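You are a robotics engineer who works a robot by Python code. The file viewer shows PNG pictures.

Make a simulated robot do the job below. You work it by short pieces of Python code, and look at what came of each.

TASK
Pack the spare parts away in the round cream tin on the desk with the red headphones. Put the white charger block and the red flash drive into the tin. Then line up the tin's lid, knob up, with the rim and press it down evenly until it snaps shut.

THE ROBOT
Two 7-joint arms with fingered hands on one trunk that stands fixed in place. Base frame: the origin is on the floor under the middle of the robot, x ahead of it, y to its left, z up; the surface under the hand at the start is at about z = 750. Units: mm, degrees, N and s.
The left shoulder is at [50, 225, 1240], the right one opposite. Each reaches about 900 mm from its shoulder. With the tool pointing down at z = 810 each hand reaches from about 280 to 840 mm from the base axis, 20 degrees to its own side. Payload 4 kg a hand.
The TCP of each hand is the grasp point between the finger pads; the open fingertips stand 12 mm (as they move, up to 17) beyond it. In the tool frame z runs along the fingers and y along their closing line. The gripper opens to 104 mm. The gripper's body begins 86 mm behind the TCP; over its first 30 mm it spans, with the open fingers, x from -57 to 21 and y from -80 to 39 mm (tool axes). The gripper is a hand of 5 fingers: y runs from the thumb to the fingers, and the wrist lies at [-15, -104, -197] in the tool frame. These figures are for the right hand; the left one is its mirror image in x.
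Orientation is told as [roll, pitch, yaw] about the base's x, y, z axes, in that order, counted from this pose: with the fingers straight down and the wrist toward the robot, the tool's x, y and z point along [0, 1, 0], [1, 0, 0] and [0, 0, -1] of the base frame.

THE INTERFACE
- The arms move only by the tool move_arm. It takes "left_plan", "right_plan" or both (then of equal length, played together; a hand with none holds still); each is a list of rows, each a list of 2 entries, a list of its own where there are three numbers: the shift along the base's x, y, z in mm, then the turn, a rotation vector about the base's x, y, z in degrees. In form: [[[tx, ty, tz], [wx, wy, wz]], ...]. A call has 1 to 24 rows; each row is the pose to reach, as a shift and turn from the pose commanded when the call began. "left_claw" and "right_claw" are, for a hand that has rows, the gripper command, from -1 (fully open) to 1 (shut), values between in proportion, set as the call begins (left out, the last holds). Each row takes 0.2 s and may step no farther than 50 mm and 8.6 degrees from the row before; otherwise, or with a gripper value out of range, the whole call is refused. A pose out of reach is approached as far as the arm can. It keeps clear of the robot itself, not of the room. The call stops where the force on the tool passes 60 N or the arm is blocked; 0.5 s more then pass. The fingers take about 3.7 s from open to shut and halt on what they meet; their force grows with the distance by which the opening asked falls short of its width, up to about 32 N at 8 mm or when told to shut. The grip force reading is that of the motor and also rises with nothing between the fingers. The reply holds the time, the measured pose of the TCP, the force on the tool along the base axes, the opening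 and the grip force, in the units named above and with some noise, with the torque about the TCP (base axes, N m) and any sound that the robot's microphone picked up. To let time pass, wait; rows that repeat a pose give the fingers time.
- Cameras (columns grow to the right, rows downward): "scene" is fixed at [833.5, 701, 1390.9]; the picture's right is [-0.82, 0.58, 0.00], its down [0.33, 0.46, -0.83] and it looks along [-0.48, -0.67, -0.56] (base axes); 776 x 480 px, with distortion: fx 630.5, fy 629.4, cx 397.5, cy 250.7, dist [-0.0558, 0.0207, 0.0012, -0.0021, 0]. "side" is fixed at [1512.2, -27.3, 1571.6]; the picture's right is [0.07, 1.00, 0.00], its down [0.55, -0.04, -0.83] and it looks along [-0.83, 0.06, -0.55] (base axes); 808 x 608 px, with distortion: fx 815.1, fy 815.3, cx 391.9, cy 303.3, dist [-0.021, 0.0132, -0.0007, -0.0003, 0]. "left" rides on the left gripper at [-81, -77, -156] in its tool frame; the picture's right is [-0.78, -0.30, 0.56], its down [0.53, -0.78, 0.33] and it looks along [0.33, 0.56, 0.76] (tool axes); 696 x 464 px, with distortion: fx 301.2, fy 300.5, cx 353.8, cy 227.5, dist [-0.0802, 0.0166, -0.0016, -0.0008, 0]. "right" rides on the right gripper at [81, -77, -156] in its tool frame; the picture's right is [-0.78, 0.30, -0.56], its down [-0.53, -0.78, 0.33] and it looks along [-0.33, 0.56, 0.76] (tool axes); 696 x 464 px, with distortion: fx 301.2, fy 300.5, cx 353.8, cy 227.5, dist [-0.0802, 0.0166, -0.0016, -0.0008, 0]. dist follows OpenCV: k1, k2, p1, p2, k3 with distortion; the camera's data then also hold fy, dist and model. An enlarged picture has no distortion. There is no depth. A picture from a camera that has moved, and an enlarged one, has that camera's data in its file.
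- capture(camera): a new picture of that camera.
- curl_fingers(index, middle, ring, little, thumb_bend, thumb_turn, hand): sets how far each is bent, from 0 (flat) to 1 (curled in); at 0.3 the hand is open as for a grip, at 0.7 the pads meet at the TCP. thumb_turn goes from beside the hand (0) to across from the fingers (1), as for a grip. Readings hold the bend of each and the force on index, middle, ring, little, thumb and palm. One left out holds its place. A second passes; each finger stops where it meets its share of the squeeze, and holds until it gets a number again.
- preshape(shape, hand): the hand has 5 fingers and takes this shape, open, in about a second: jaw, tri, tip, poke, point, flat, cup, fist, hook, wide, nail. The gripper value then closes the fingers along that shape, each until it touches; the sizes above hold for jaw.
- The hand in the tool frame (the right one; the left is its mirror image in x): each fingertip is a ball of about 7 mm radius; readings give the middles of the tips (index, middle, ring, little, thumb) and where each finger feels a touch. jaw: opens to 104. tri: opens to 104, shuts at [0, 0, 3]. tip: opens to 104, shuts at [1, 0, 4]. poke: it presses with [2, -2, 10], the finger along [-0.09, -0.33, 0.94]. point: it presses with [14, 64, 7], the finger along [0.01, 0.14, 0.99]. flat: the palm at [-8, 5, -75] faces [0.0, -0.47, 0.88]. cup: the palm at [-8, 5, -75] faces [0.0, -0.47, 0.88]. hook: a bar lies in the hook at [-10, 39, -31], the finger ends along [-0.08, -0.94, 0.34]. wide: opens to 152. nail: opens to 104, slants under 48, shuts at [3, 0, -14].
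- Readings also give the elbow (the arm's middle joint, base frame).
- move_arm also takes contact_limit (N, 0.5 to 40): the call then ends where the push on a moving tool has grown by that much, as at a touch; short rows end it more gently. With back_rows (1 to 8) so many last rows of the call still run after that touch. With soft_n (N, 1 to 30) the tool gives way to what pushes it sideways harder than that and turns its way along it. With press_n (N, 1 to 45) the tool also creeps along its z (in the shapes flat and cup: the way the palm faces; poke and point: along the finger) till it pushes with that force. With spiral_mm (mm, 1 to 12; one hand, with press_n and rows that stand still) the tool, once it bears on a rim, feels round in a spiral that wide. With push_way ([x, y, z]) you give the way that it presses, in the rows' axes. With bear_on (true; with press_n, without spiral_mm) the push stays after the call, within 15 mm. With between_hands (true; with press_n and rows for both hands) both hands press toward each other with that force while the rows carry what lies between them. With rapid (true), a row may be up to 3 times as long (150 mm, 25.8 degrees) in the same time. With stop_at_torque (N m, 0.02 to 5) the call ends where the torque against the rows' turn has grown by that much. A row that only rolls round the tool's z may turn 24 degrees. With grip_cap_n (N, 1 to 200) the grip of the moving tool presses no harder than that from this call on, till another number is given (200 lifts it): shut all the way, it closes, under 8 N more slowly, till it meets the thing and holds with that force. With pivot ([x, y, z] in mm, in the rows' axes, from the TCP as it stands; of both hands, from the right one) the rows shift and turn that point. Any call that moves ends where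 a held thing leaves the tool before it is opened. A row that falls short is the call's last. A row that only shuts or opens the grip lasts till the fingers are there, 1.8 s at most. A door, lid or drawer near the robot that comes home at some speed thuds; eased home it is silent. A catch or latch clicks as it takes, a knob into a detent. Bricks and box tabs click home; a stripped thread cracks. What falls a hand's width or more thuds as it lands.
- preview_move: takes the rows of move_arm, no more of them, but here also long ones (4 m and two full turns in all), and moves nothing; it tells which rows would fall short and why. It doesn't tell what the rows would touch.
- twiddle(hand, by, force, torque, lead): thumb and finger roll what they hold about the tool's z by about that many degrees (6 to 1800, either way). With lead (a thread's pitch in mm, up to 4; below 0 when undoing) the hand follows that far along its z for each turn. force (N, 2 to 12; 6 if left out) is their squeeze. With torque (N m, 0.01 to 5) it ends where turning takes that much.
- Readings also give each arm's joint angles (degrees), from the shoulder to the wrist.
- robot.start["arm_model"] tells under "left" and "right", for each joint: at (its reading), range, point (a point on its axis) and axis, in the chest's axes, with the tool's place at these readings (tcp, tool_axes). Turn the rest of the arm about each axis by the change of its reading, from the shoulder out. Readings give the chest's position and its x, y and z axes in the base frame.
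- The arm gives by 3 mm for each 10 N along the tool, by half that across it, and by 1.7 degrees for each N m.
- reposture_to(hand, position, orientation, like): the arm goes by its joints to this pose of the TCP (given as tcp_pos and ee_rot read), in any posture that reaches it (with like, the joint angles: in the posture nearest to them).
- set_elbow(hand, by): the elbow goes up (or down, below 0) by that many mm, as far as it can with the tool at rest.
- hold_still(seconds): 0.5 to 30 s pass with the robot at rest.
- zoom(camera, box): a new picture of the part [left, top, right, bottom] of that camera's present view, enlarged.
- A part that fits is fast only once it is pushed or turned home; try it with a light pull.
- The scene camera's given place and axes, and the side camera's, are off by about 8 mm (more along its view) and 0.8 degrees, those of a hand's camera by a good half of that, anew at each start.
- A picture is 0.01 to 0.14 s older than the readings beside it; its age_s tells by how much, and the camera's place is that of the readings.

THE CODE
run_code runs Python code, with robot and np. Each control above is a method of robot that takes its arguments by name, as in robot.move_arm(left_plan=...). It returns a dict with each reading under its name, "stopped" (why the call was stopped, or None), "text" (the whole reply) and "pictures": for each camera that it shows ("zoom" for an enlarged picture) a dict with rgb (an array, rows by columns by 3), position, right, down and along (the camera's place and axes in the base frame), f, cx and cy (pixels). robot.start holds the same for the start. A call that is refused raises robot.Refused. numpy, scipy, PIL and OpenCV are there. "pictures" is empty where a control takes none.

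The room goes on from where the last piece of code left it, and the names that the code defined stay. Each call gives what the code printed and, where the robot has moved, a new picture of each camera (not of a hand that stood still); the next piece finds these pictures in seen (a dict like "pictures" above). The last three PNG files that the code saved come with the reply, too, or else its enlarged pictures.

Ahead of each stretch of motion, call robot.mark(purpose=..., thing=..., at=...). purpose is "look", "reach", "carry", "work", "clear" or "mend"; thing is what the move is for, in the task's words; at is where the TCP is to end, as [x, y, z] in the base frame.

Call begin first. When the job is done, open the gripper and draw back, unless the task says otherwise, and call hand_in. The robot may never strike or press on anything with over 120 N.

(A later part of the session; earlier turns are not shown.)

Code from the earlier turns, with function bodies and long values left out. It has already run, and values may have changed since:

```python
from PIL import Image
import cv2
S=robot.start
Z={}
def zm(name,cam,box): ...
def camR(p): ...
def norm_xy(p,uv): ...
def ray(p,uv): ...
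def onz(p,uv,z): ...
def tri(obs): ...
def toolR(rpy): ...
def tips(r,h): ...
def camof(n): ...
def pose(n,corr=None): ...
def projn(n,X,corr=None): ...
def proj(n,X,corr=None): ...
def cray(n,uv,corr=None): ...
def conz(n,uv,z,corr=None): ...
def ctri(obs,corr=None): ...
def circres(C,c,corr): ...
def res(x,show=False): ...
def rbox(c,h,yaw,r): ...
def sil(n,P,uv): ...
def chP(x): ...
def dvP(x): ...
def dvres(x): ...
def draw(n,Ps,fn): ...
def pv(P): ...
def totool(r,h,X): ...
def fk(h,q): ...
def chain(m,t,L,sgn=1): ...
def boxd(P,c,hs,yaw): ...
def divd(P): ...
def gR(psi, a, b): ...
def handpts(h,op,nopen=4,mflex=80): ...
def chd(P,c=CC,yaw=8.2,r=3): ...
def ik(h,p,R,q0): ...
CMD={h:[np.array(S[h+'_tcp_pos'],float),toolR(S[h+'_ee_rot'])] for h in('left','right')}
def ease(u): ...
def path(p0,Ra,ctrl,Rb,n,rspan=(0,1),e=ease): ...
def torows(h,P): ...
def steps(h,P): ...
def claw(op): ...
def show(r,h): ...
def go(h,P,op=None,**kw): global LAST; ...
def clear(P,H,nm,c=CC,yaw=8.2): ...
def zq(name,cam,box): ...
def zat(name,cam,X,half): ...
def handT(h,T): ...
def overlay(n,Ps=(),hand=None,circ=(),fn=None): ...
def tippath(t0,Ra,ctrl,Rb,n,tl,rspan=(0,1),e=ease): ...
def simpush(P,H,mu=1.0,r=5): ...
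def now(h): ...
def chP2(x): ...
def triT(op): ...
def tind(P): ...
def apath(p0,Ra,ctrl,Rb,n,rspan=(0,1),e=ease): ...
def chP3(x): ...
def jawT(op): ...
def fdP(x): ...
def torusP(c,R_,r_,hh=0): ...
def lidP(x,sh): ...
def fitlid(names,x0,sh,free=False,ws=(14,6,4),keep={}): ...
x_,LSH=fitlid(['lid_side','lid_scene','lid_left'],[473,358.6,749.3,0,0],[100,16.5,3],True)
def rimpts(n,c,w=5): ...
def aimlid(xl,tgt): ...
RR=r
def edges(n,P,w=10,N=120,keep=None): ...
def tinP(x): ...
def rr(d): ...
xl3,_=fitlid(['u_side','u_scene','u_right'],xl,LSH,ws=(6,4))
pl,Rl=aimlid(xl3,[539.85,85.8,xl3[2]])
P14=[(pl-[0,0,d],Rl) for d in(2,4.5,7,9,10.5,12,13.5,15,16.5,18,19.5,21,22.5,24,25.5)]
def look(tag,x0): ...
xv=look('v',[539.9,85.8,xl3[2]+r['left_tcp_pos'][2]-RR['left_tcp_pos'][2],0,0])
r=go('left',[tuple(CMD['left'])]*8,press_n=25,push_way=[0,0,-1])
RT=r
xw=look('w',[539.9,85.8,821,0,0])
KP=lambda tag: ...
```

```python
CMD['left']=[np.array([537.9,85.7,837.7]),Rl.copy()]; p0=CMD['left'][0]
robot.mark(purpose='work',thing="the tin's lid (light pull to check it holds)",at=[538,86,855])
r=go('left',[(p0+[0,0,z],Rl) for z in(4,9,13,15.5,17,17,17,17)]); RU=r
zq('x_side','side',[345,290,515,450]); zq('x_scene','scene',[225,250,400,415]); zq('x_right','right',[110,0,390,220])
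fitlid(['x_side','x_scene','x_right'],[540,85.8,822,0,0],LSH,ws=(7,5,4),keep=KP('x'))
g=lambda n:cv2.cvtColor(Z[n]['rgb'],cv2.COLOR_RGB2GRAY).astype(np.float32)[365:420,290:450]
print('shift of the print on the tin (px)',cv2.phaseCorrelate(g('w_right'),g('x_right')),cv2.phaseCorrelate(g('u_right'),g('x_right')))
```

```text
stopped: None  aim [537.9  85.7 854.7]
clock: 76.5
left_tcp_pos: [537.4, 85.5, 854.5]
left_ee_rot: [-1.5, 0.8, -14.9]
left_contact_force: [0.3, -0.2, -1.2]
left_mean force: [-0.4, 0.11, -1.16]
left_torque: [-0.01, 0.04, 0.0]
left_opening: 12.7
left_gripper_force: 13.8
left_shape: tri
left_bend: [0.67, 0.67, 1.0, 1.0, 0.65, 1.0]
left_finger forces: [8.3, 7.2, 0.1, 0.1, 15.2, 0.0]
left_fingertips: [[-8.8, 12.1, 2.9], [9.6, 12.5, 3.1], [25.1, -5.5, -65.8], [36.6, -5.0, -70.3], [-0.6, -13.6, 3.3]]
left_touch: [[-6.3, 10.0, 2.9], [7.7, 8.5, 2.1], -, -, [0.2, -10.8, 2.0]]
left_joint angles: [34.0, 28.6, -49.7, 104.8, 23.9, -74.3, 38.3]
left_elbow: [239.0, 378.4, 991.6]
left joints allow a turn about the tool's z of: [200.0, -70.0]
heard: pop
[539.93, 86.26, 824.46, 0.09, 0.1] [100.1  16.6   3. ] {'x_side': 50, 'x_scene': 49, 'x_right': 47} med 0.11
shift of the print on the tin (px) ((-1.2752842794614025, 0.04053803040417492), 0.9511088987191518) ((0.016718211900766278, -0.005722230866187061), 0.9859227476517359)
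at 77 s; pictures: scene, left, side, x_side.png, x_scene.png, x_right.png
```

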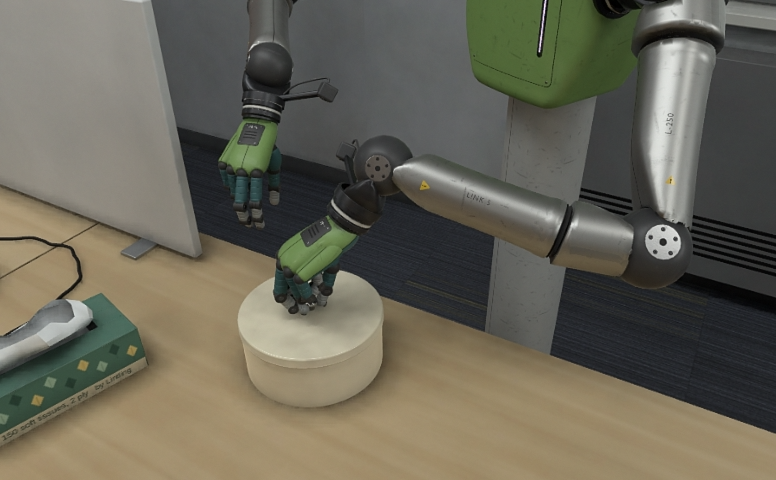

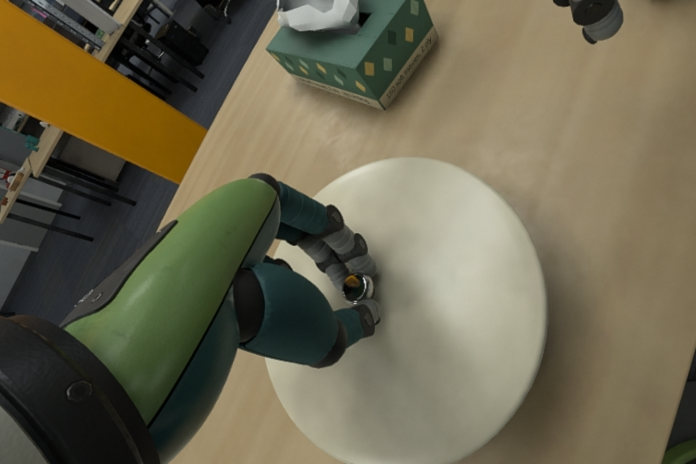

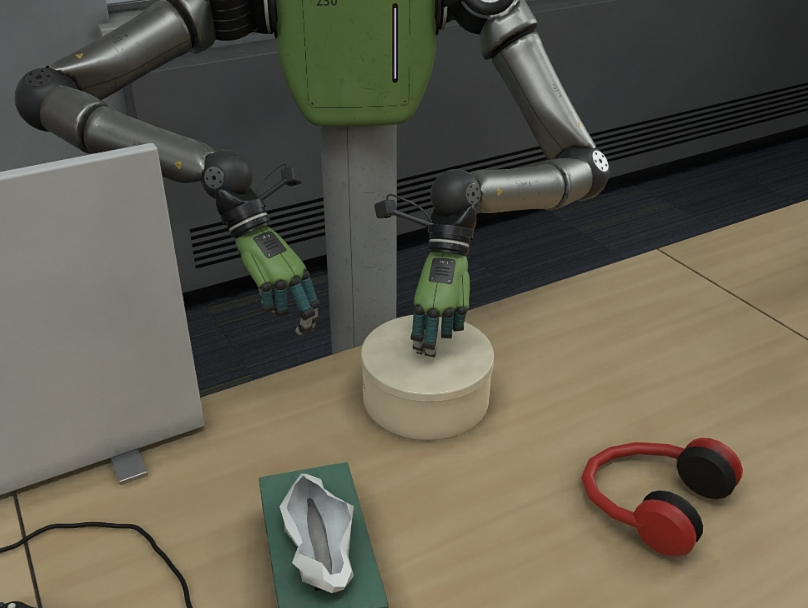

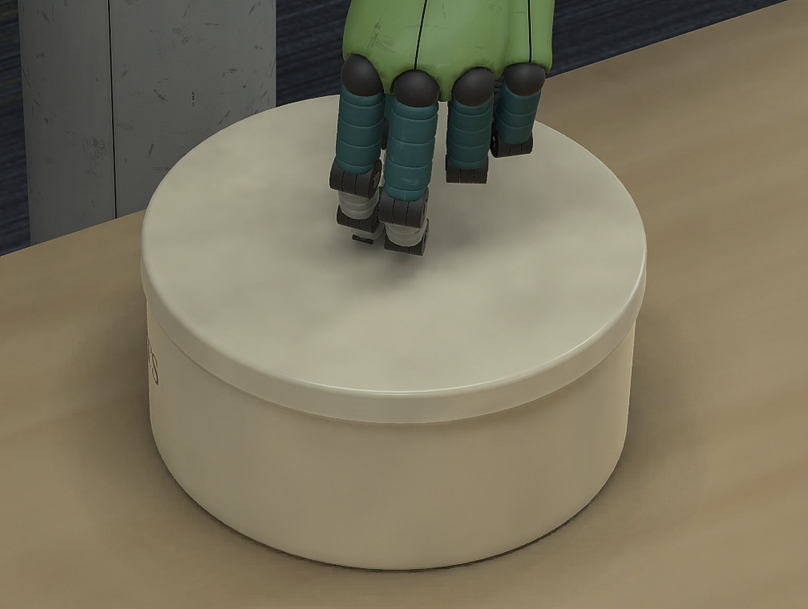

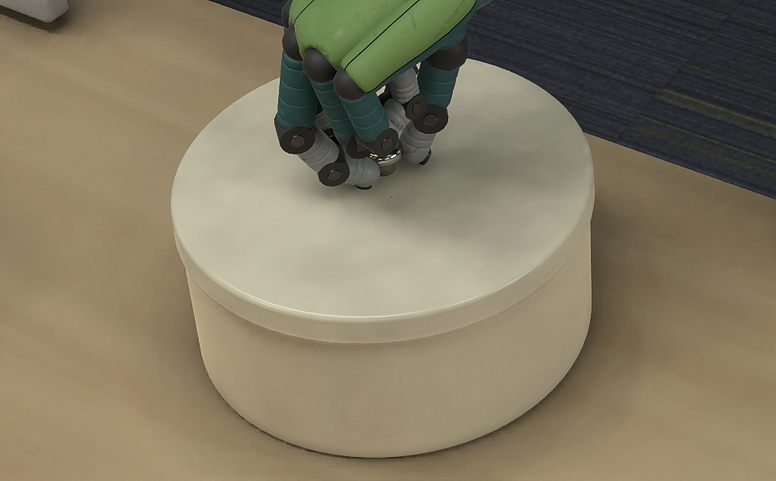

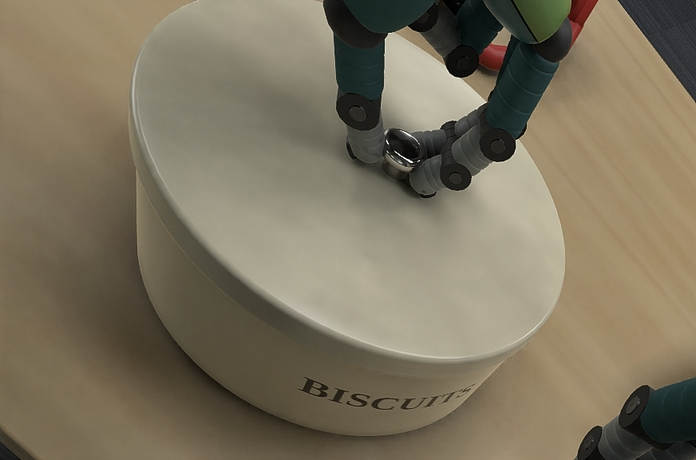

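```python
robot.mark(purpose='mend',thing="the tin's lid (lift clear and set on again)",at=[538,85,850])
p0=CMD['left'][0]
r=go('left',path(p0,Rl,[p0+[0,-0.3,16]],Rl,4)); RV=r
zq('y_side','side',[345,290,515,450]); zq('y_scene','scene',[225,250,400,415]); zq('y_right','right',[110,0,390,220])
xy_,_=fitlid(['y_side','y_scene','y_right'],[540,85.8,840.5,0,0],LSH,ws=(7,5,4),keep=KP('y'))
```

```text
stopped: None  aim [537.9  85.4 870.7]
clock: 77.7
left_tcp_pos: [537.9, 84.5, 870.9]
left_ee_rot: [-1.5, 0.8, -14.9]
left_contact_force: [0.6, 0.5, -1.0]
left_torque: [-0.02, -0.01, -0.03]
left_opening: 12.7
left_gripper_force: 13.7
left_shape: tri
left_bend: [0.67, 0.67, 1.0, 1.0, 0.65, 1.0]
left_finger forces: [8.2, 7.2, 0.0, 0.1, 15.3, 0.1]
left_fingertips: [[-8.8, 12.1, 2.9], [9.6, 12.5, 3.1], [25.1, -5.5, -65.8], [36.6, -5.0, -70.3], [-0.6, -13.6, 3.3]]
left_touch: [[-5.7, 9.5, 2.1], [8.2, 9.2, 1.9], -, -, [-1.0, -10.9, 1.2]]
left_joint angles: [35.2, 28.6, -49.0, 106.2, 25.0, -76.5, 38.3]
left_elbow: [244.8, 378.1, 990.8]
left joints allow a turn about the tool's z of: [200.0, -80.0]
[540.03, 86.25, 840.69, 0.07, 0.06] [100.1  16.6   3. ] {'y_side': 59, 'y_scene': 52, 'y_right': 46} med 0.11
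at 78 s; pictures: scene, left, side, y_side.png, y_scene.png, y_right.png
```

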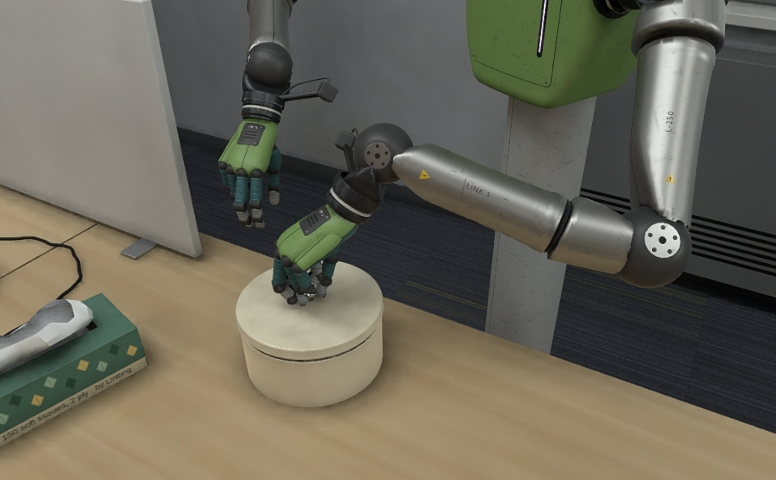

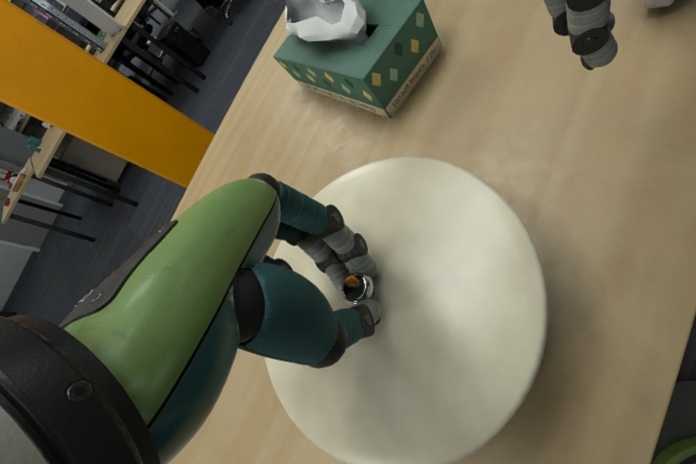

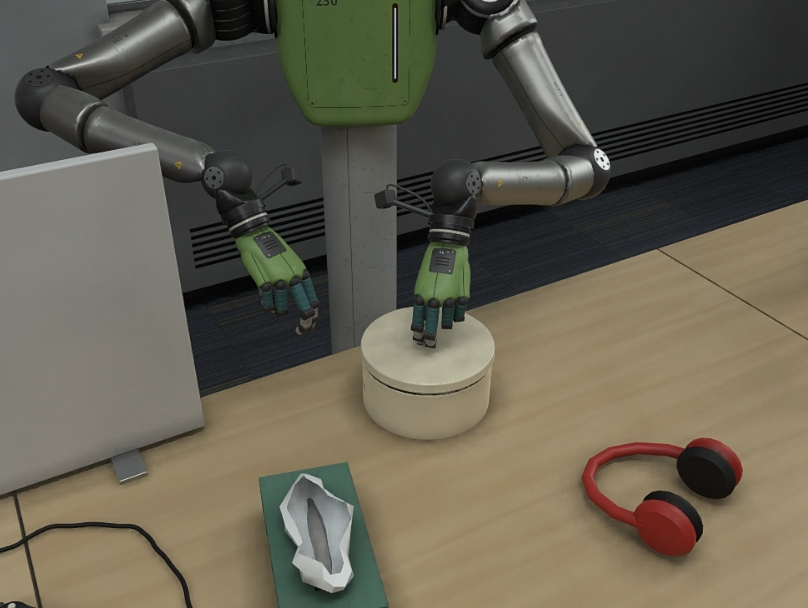

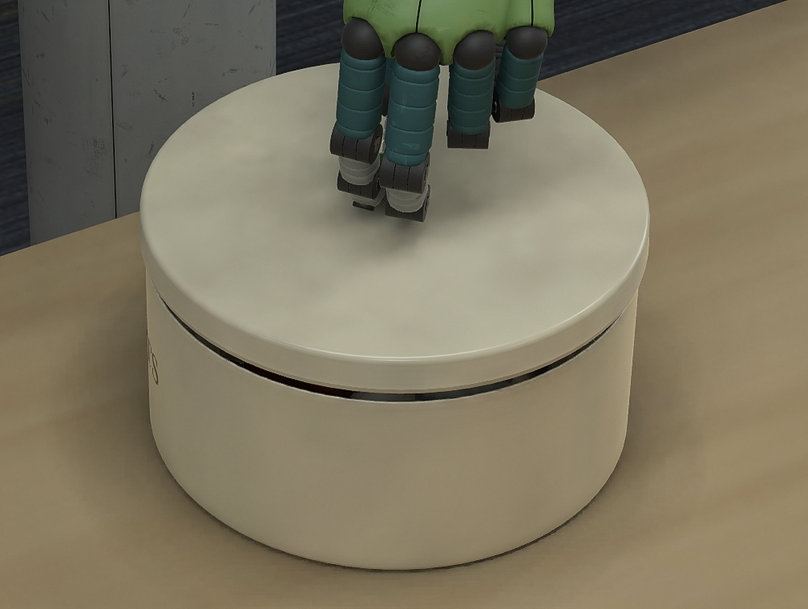

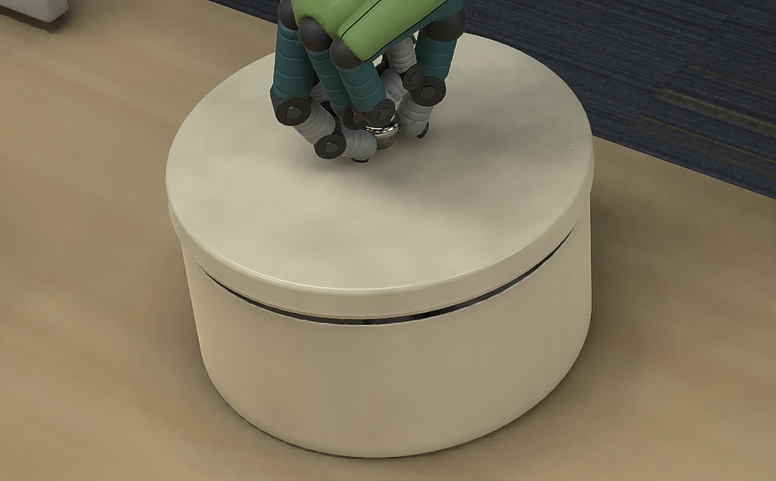

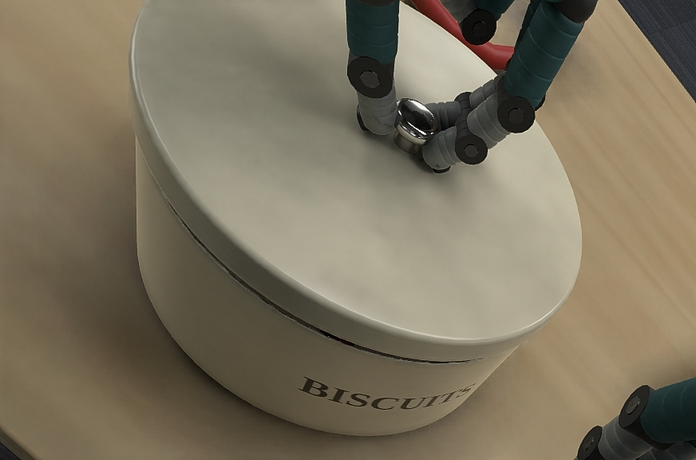

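```python
robot.mark(purpose='work',thing="the tin's lid (press until it snaps shut)",at=[538,85,850])
p0=CMD['left'][0]; p1=np.array([537.7,85.3,849.5])
r=go('left',path(p0,Rl,[p1],Rl,7),contact_limit=10)
if r['left_tcp_pos'][2]<855:
    p1=CMD['left'][0]; Rr=CMD['left'][1]
    r=go('left',[(p1+np.array([-1.2,0.7,0])*min(1,k/3),Rr) for k in range(1,11)],press_n=33,push_way=[0,0,-1]); RW=r
def look2(tag,z):
    zq(tag+'_side','side',[345,290,515,450]); zq(tag+'_scene','scene',[225,250,400,415]); zq(tag+'_right','right',[110,0,390,220])
    x=fitlid([tag+'_side',tag+'_scene',tag+'_right'],[540,85.8,z,0,0],LSH,ws=(7,5,4),keep=KP(tag))[0]
    print('print shift',cv2.phaseCorrelate(g('u_right'),g(tag+'_right'))); return x
look2('z',820)
print(robot.preview_move(left_plan=[[[0,0,0],[0,0,0]]])['text']); print(tips(r,'left'))
```

```text
stopped: None  aim [537.7  85.3 849.5]
clock: 79.3
left_tcp_pos: [538.6, 84.7, 851.7]
left_ee_rot: [-1.5, 0.7, -14.9]
left_contact_force: [-1.5, 0.7, 3.7]
left_torque: [-0.03, 0.03, 0.02]
left_opening: 12.8
left_gripper_force: 14.0
left_shape: tri
left_bend: [0.67, 0.67, 1.0, 1.0, 0.65, 1.0]
left_finger forces: [9.0, 7.4, 0.0, 0.0, 18.9, 0.1]
left_fingertips: [[-8.8, 12.1, 2.9], [9.6, 12.5, 3.1], [25.1, -5.5, -65.8], [36.6, -5.0, -70.3], [-0.6, -13.6, 3.3]]
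left_touch: [[-6.9, 10.0, 3.7], [8.7, 10.3, 1.6], -, -, [-1.0, -12.3, 4.0]]
left_joint angles: [33.7, 28.4, -49.6, 104.4, 23.6, -73.9, 38.1]
left_elbow: [236.3, 376.8, 987.2]
left joints allow a turn about the tool's z of: [200.0, -70.0]
stopped: None  aim [536.5  86.  849.5]
clock: 81.5
left_tcp_pos: [537.8, 84.4, 850.4]
left_ee_rot: [-1.8, 0.5, -15.2]
left_contact_force: [-6.0, 2.7, 31.2]
left_mean force: [-5.02, 3.39, 31.58]
left_torque: [0.1, 0.58, -0.04]
left_opening: 13.5
left_gripper_force: 14.3
left_shape: tri
left_bend: [0.67, 0.68, 1.0, 1.0, 0.64, 1.0]
left_finger forces: [10.8, 7.8, 0.0, 0.0, 43.9, 0.0]
left_fingertips: [[-9.4, 11.0, 3.5], [8.7, 9.7, 3.3], [25.1, -5.5, -65.8], [36.6, -5.0, -70.3], [0.6, -15.0, 4.0]]
left_touch: [[-6.1, 10.5, 4.5], [9.1, 8.7, 2.7], -, -, [-2.4, -14.9, 8.1]]
left_joint angles: [33.5, 28.3, -49.4, 104.0, 23.8, -73.2, 37.8]
left_elbow: [233.7, 375.7, 984.4]
left joints allow a turn about the tool's z of: [200.0, -80.0]
heard: snap
[539.66, 85.93, 820.06, -0.05, 0.33] [100.1  16.6   3. ] {'z_side': 48, 'z_scene': 46, 'z_right': 51} med 0.20
print shift ((1.384683401439986, 0.09216970549309522), 0.9739632272720337)
every row is in reach
left fingertips at the last pose, as now bent (base frame): [[545.0, 74.0, 830.0], [550.0, 91.0, 829.0], [540.0, 112.0, 897.0], [543.0, 124.0, 902.0], [522.0, 89.0, 830.0]]
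[[545.9  72.4 847.1]
 [549.4  90.2 846.7]
 [540.2 111.9 915.4]
 [543.7 123.  919.6]
 [523.4  88.8 846.5]]
at 82 s; pictures: scene, left, side, z_side.png, z_scene.png, z_right.png
```

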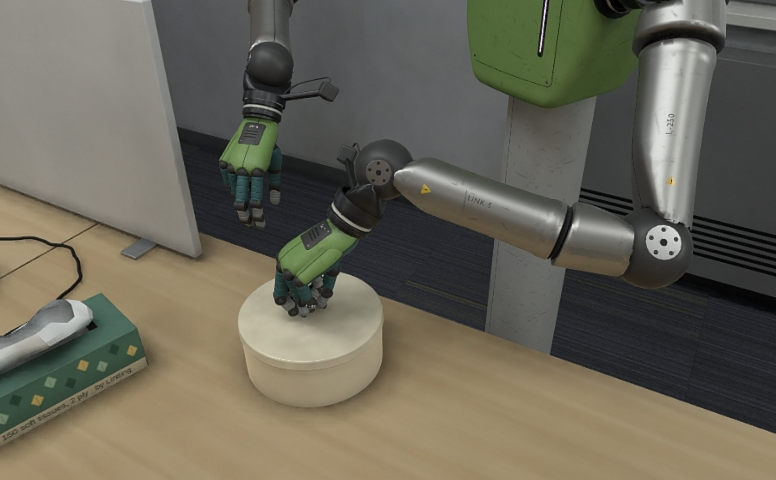

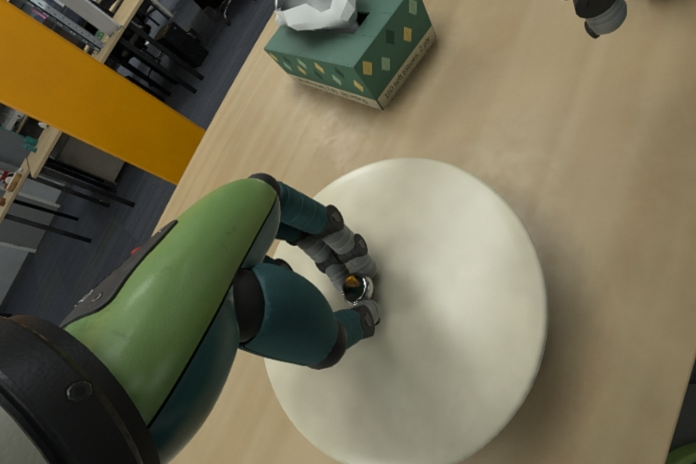

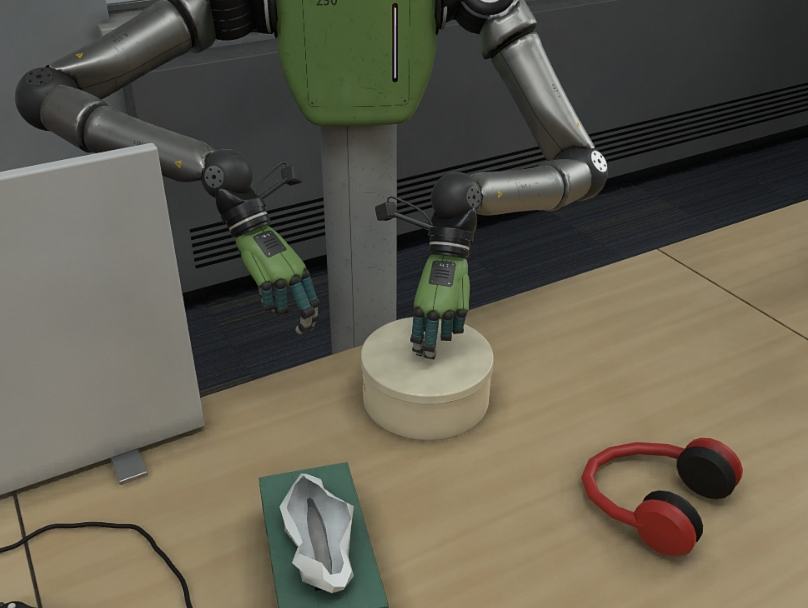

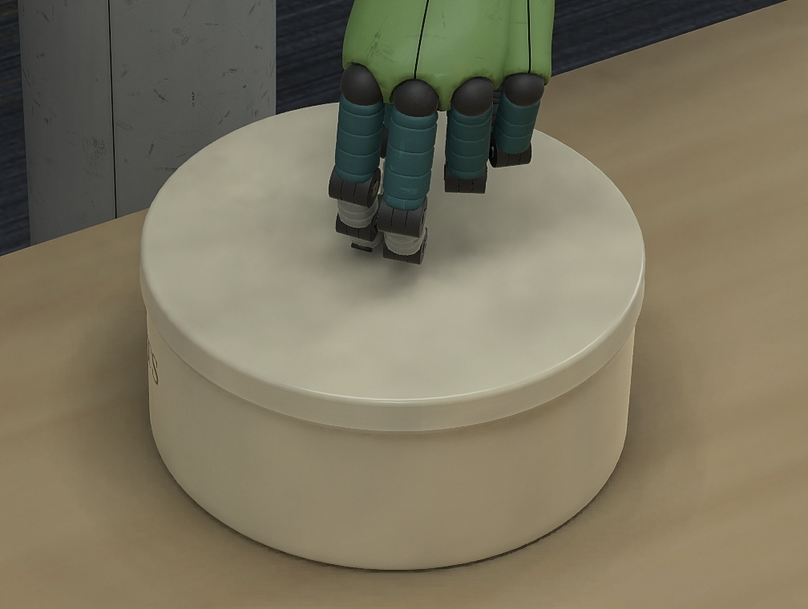

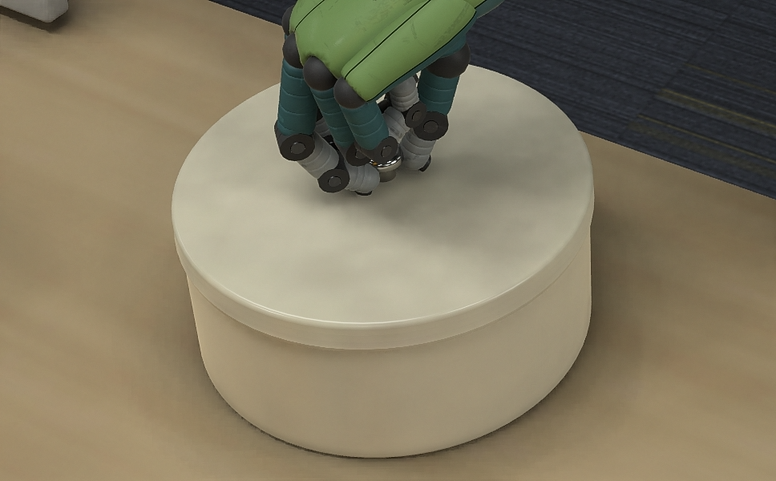

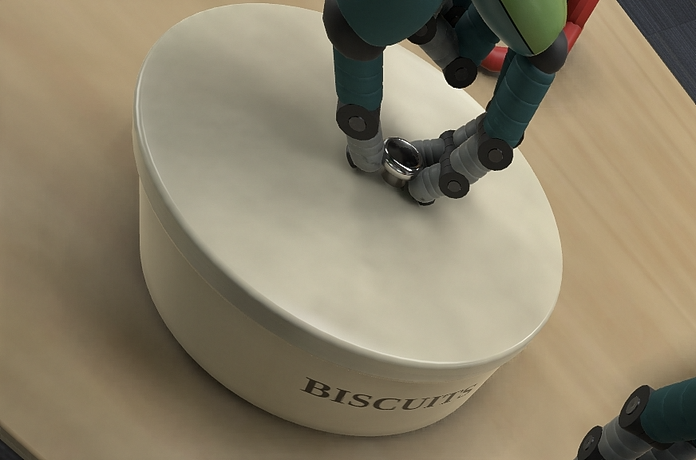

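```python
CMD['left']=[np.array([536.7,85.8,832.9]),Rl.copy()]; p0=CMD['left'][0]; p1=np.array([537.6,85.3,848.8])
robot.mark(purpose='work',thing="the tin's lid (light pull to check it holds)",at=[538,85,851])
r=go('left',path(p0,Rl,[p1],Rl,5)+[(p1,Rl)]*3); RX=r
look2('aa',820.3)
fitlid(['aa_side','aa_scene'],[540,85.8,820.3,0,0],LSH,ws=(5,4),keep=KP('aa'));fitlid(['z_side','z_scene'],[540,85.8,820.3,0,0],LSH,ws=(5,4),keep=KP('z'));fitlid(['v_side','v_scene'],[540,85.8,821.7,0,0],LSH,ws=(5,4),keep=KP('v'))
```

```text
stopped: None  aim [537.6  85.3 848.8]
clock: 83.2
left_tcp_pos: [537.4, 84.5, 850.6]
left_ee_rot: [-1.6, 0.6, -15.0]
left_contact_force: [0.6, -0.4, 3.3]
left_mean force: [0.8, -0.35, 3.19]
left_torque: [-0.01, 0.07, -0.04]
left_opening: 12.7
left_gripper_force: 14.6
left_shape: tri
left_bend: [0.67, 0.67, 1.0, 1.0, 0.65, 1.0]
left_finger forces: [9.6, 7.8, 0.1, 0.1, 18.4, 0.0]
left_fingertips: [[-8.8, 11.6, 2.9], [8.7, 11.9, 3.0], [25.1, -5.5, -65.8], [36.6, -5.0, -70.3], [-0.3, -14.5, 2.9]]
left_touch: [[-5.2, 10.9, 4.3], [7.8, 9.0, 1.9], -, -, [-0.7, -11.8, 3.5]]
left_joint angles: [33.4, 28.3, -49.4, 104.4, 23.4, -73.7, 38.0]
left_elbow: [234.8, 378.6, 982.6]
left joints allow a turn about the tool's z of: [200.0, -70.0]
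[539.86, 85.89, 820.67, 0.1, 0.14] [100.1  16.6   3. ] {'aa_side': 48, 'aa_scene': 47, 'aa_right': 52} med 0.13
print shift ((0.4073008801677247, 0.0006848903133693796), 0.974301840464274)
[539.97, 85.86, 820.74, 0.01, 0.04] [100.1  16.6   3. ] {'aa_side': 48, 'aa_scene': 47} med 0.11
[539.96, 85.85, 820.71, 0.02, -0.06] [100.1  16.6   3. ] {'z_side': 48, 'z_scene': 47} med 0.11
[540.28, 85.98, 821.77, 0.03, 0.04] [100.1  16.6   3. ] {'v_side': 49, 'v_scene': 48} med 0.09
at 83 s; pictures: scene, side, aa_side.png, aa_scene.png, aa_right.png
```

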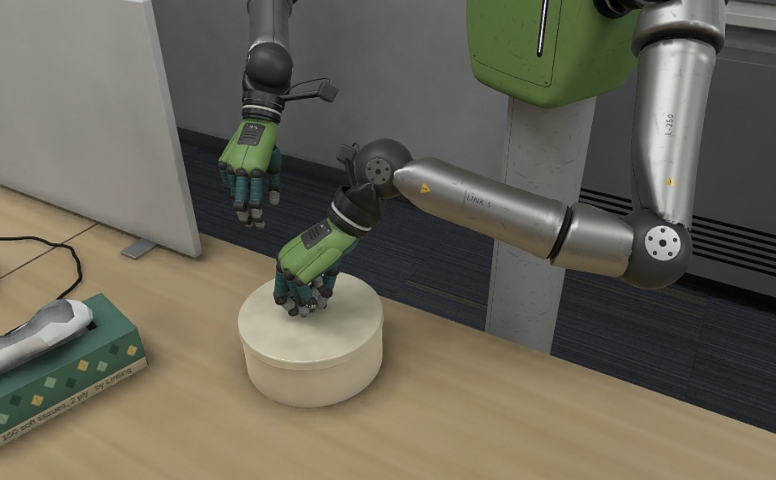

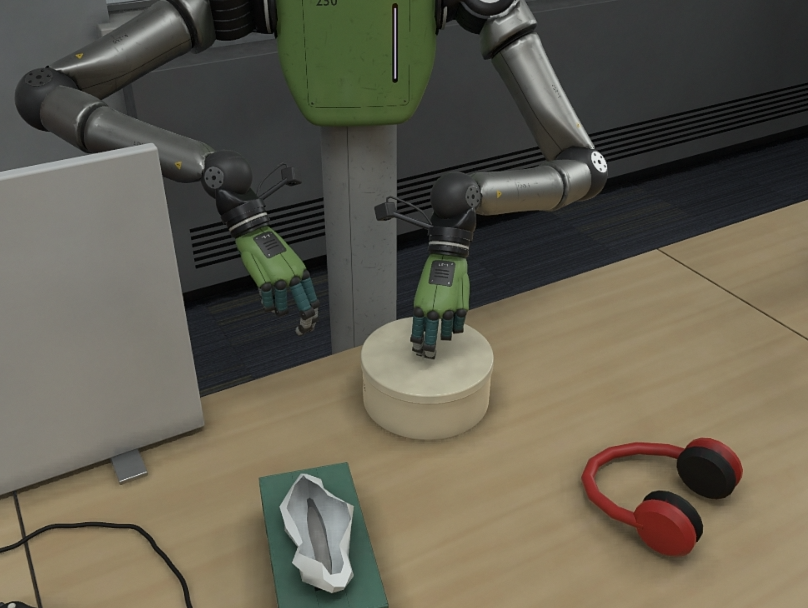

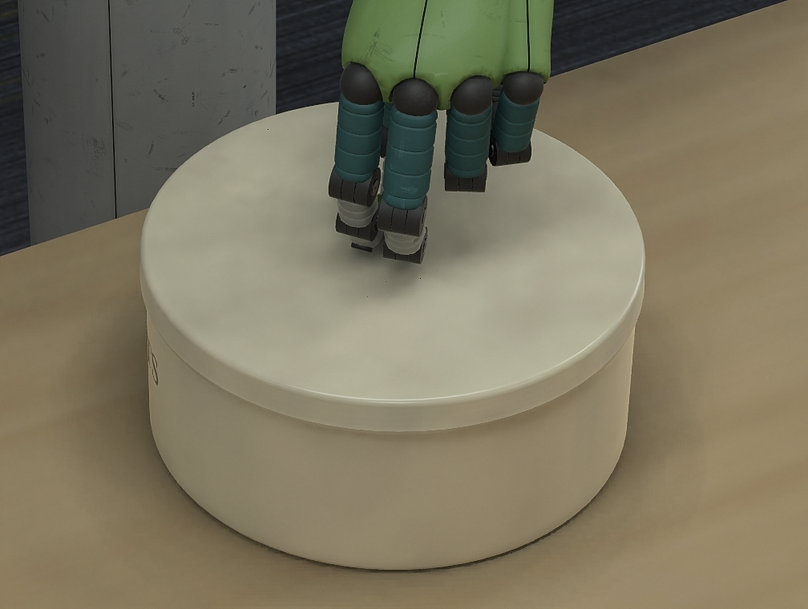

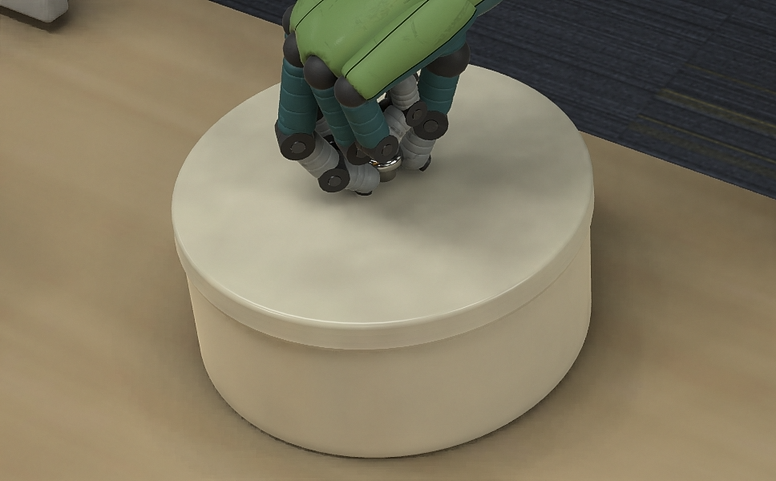

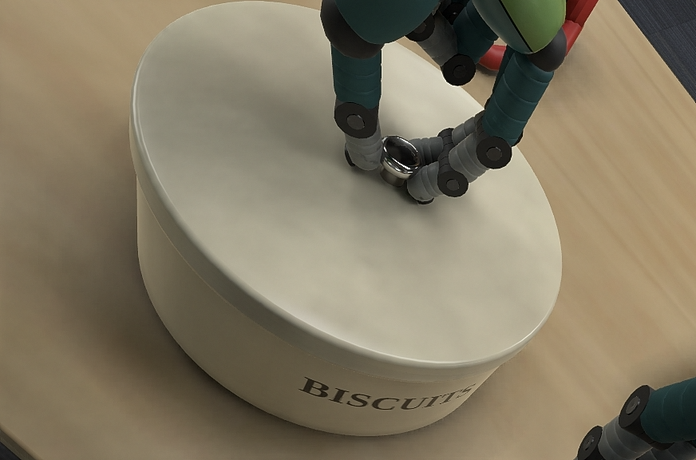

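```python
p0=CMD['left'][0]
r=go('left',[(p0+[0,0,z],Rl) for z in(1.2,2.3,3,3,3,3,3,3)]); RY=r
look2('bb',820.7); fitlid(['bb_side','bb_scene'],[540,85.8,820.7,0,0],LSH,ws=(5,4),keep=KP('bb'))
```

```text
stopped: None  aim [537.6  85.3 851.8]
clock: 84.9
left_tcp_pos: [537.8, 85.3, 851.3]
left_ee_rot: [-1.5, 0.8, -15.1]
left_contact_force: [0.6, -0.3, -1.8]
left_mean force: [0.61, -0.46, -2.12]
left_torque: [-0.01, -0.03, 0.01]
left_opening: 12.6
left_gripper_force: 13.6
left_shape: tri
left_bend: [0.67, 0.67, 1.0, 1.0, 0.65, 1.0]
left_finger forces: [8.8, 7.3, 0.0, 0.0, 14.5, 0.1]
left_fingertips: [[-8.8, 11.6, 2.9], [8.7, 11.9, 3.0], [25.1, -5.5, -65.8], [36.6, -5.0, -70.3], [-0.3, -14.5, 2.9]]
left_touch: [[-5.8, 10.3, 2.4], [8.3, 9.1, 1.9], -, -, [0.2, -9.7, 0.9]]
left_joint angles: [33.4, 28.3, -49.4, 104.5, 23.4, -73.9, 38.0]
left_elbow: [234.9, 376.8, 986.8]
left joints allow a turn about the tool's z of: [200.0, -70.0]
[539.82, 85.88, 820.68, 0.1, 0.12] [100.1  16.6   3. ] {'bb_side': 48, 'bb_scene': 47, 'bb_right': 50} med 0.12
print shift ((0.056737924747139346, -0.025147232172233913), 0.9439523851871491)
[539.93, 85.84, 820.77, 0.06, 0.02] [100.1  16.6   3. ] {'bb_side': 48, 'bb_scene': 47} med 0.10
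at 85 s; pictures: scene, side, bb_side.png, bb_scene.png, bb_right.png
```

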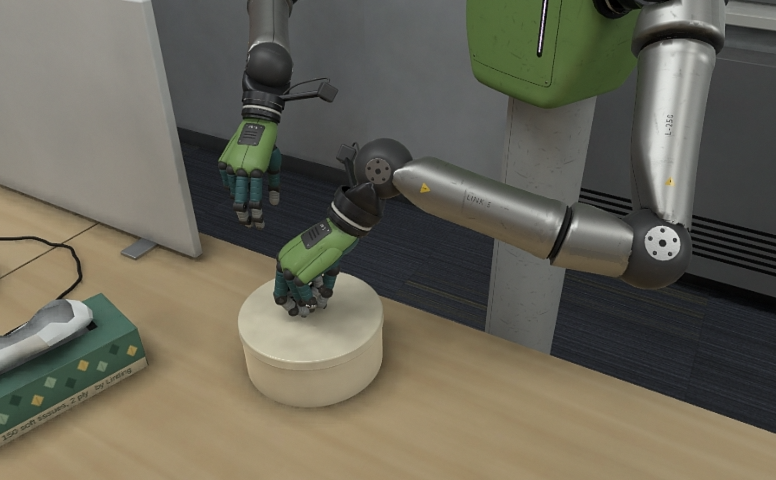

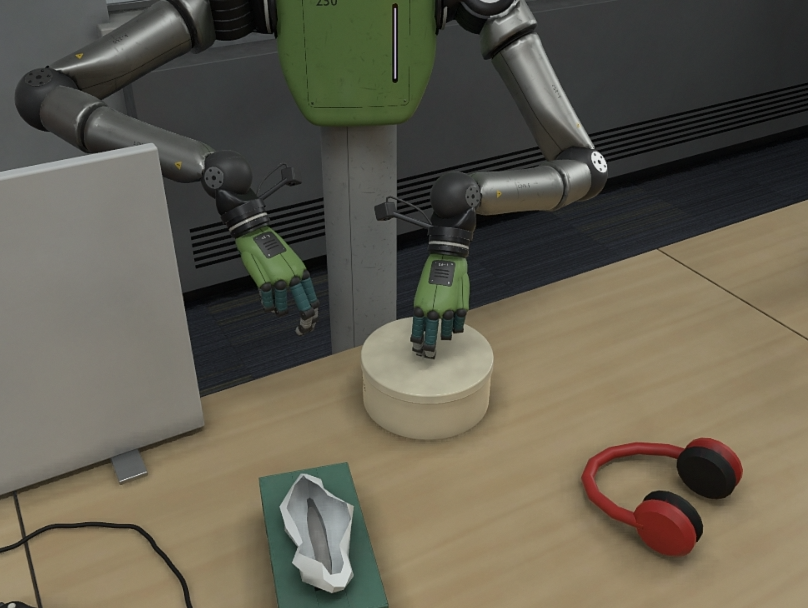

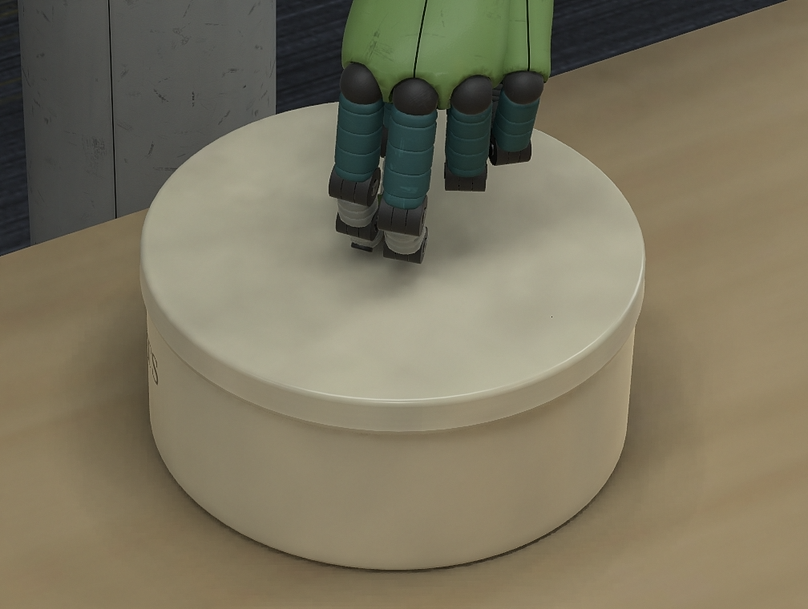

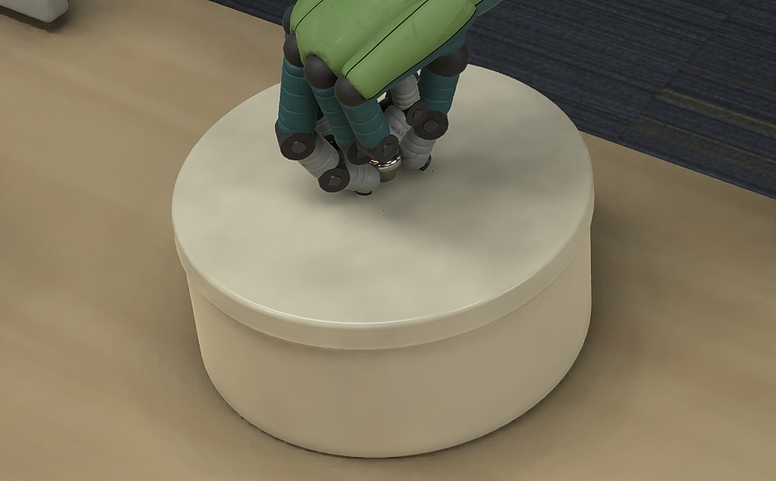

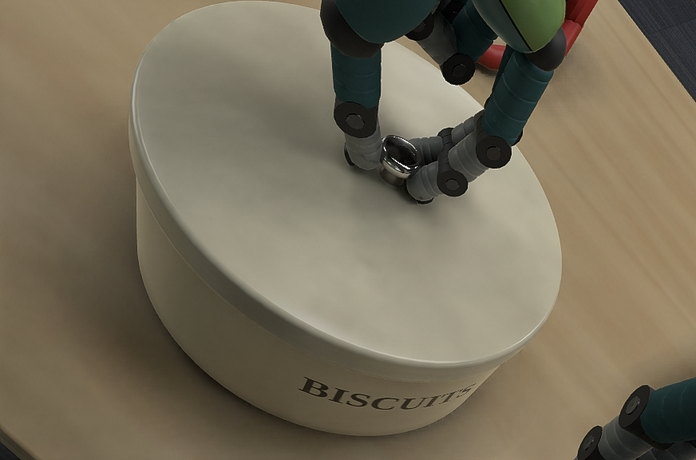

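```python
p0=CMD['left'][0]; pend=np.array([520,250,985.])
robot.mark(purpose='clear',thing="the tin's lid",at=pend.tolist())
r=go('left',[(p0,Rl)],op=44)
T=np.array(r['left_fingertips'])
if T[0,1]>22 and T[1,1]>22 and T[4,1]<-22:
    r=go('left',apath(p0,Rl,[p0+[0,0,70],p0+[-5,40,120],pend],gR(-8,0,0),12,(0.2,1)),op=104)
look2('cc',820.7); fitlid(['cc_side','cc_scene'],[540,85.8,820.7,0,0],LSH,ws=(5,4),keep=KP('cc'))
a=robot.capture(camera='side')['pictures']['side']['rgb']
Image.fromarray(np.clip(np.abs(a.astype(int)-S['pictures']['side']['rgb'])*3,0,255).astype(np.uint8)).save('diff.png')
```

```text
stopped: None  aim [537.6  85.3 851.8]
clock: 86.5
left_tcp_pos: [538.0, 85.1, 851.0]
left_ee_rot: [-1.5, 0.8, -15.1]
left_contact_force: [0.4, -0.2, -0.1]
left_mean force: [-0.09, -0.19, -0.51]
left_torque: [-0.01, 0.0, -0.01]
left_opening: 44.0
left_gripper_force: 0.0
left_shape: tri
left_bend: [0.53, 0.53, 0.96, 0.97, 0.53, 1.0]
left_finger forces: [0.1, 0.3, 0.0, 0.1, 0.0, 0.0]
left_fingertips: [[-9.0, 28.2, 3.7], [9.0, 28.8, 4.4], [24.7, -7.2, -56.2], [35.9, -9.0, -61.8], [0.1, -29.8, 3.7]]
left_joint angles: [33.5, 28.3, -49.4, 104.5, 23.5, -74.1, 38.0]
left_elbow: [234.9, 376.8, 986.8]
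left joints allow a turn about the tool's z of: [200.0, -70.0]
stopped: None  aim [520. 250. 985.]
clock: 89.3
left_tcp_pos: [519.6, 249.9, 984.2]
left_ee_rot: [-0.2, 0.3, -8.1]
left_contact_force: [0.0, -0.2, 0.6]
left_torque: [-0.05, -0.01, 0.02]
left_opening: 97.7
left_gripper_force: 0.1
left_shape: tri
left_bend: [0.3, 0.3, 0.95, 0.96, 0.34, 0.97]
left_finger forces: [0.0, 0.1, 0.0, 0.0, 0.0, 0.0]
left_fingertips: [[-8.9, 57.5, 3.2], [9.4, 58.9, 4.8], [24.7, -7.2, -56.2], [35.9, -9.0, -61.8], [-0.6, -60.4, 1.0]]
left_joint angles: [34.5, 50.4, -31.0, 119.4, 43.8, -83.5, 34.9]
left_elbow: [194.0, 486.8, 1058.3]
left joints allow a turn about the tool's z of: [210.0, -120.0]
[539.83, 85.92, 820.71, 0.05, 0.1] [100.1  16.6   3. ] {'cc_side': 65, 'cc_scene': 60, 'cc_right': 65} med 0.13
print shift ((0.18660763638239075, 0.02066948911657107), 0.9567397514979045)
[539.97, 85.86, 820.78, 0.02, 0.05] [100.1  16.6   3. ] {'cc_side': 65, 'cc_scene': 60} med 0.09
at 92 s; pictures: scene, left, side, cc_scene.png, cc_right.png, diff.png
```

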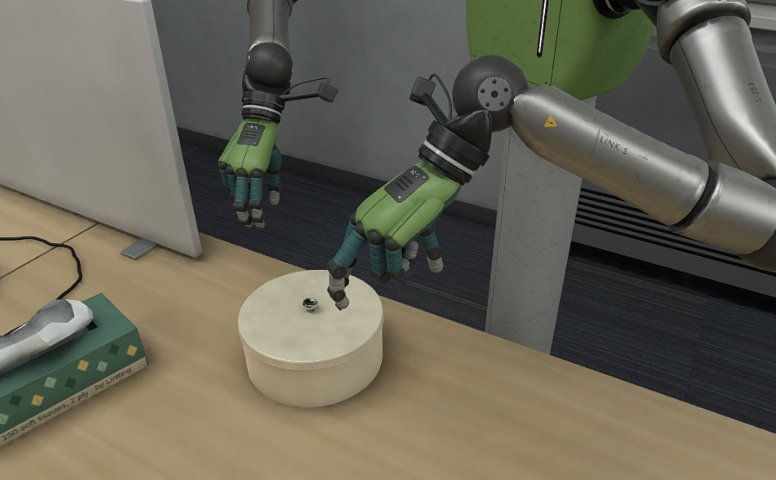

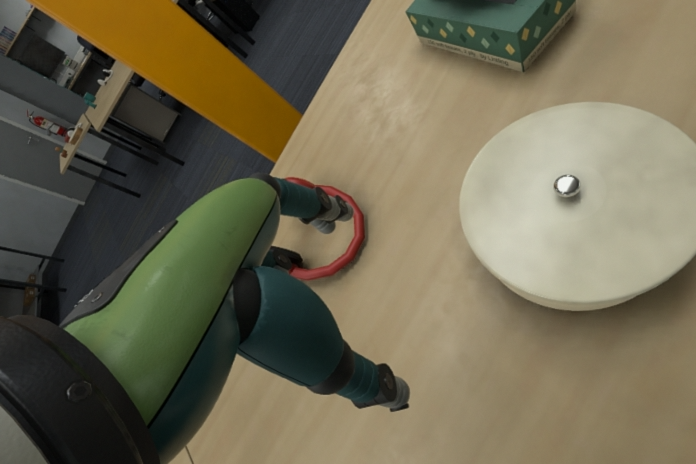

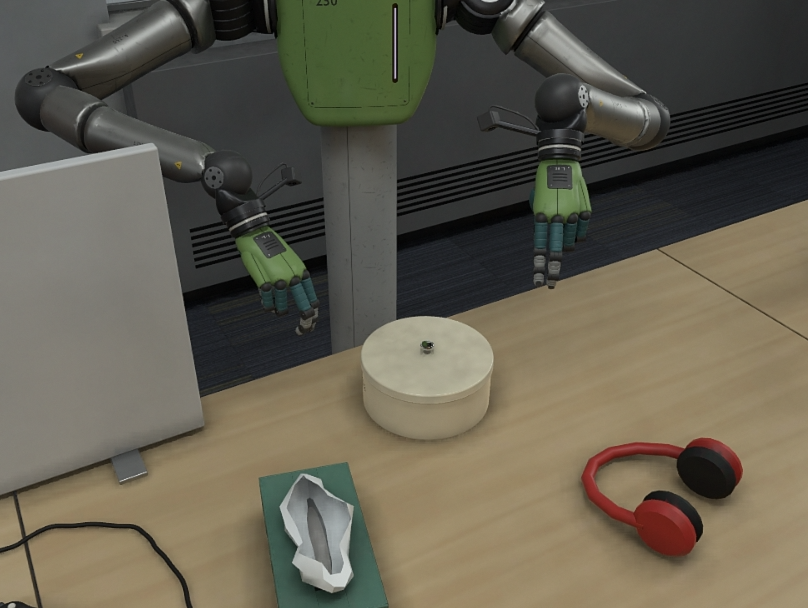

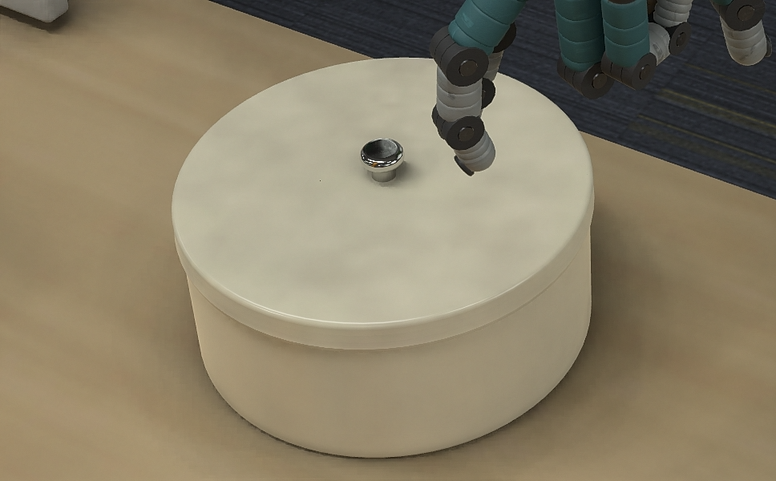

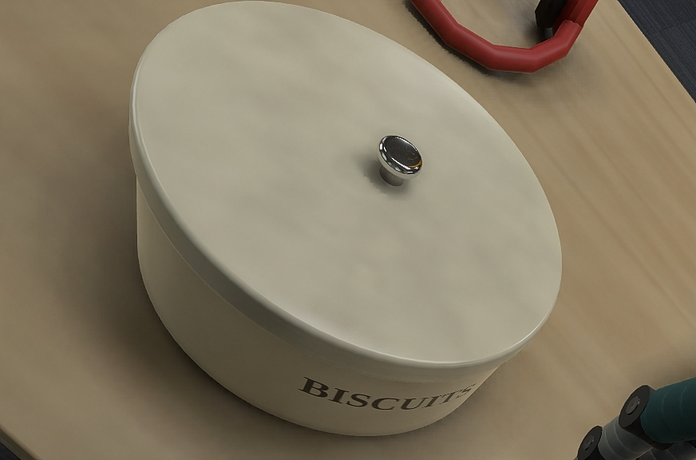

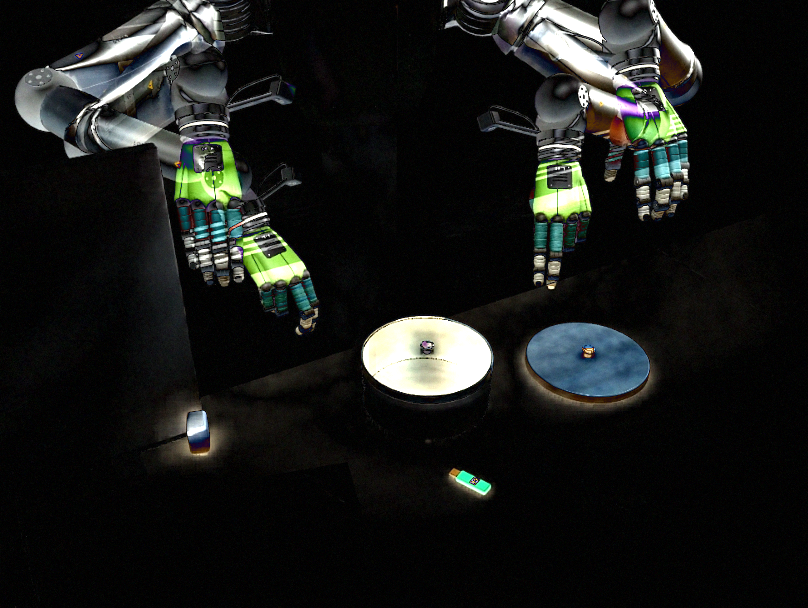

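Request:
hand_in()

```text
Handed in.
```

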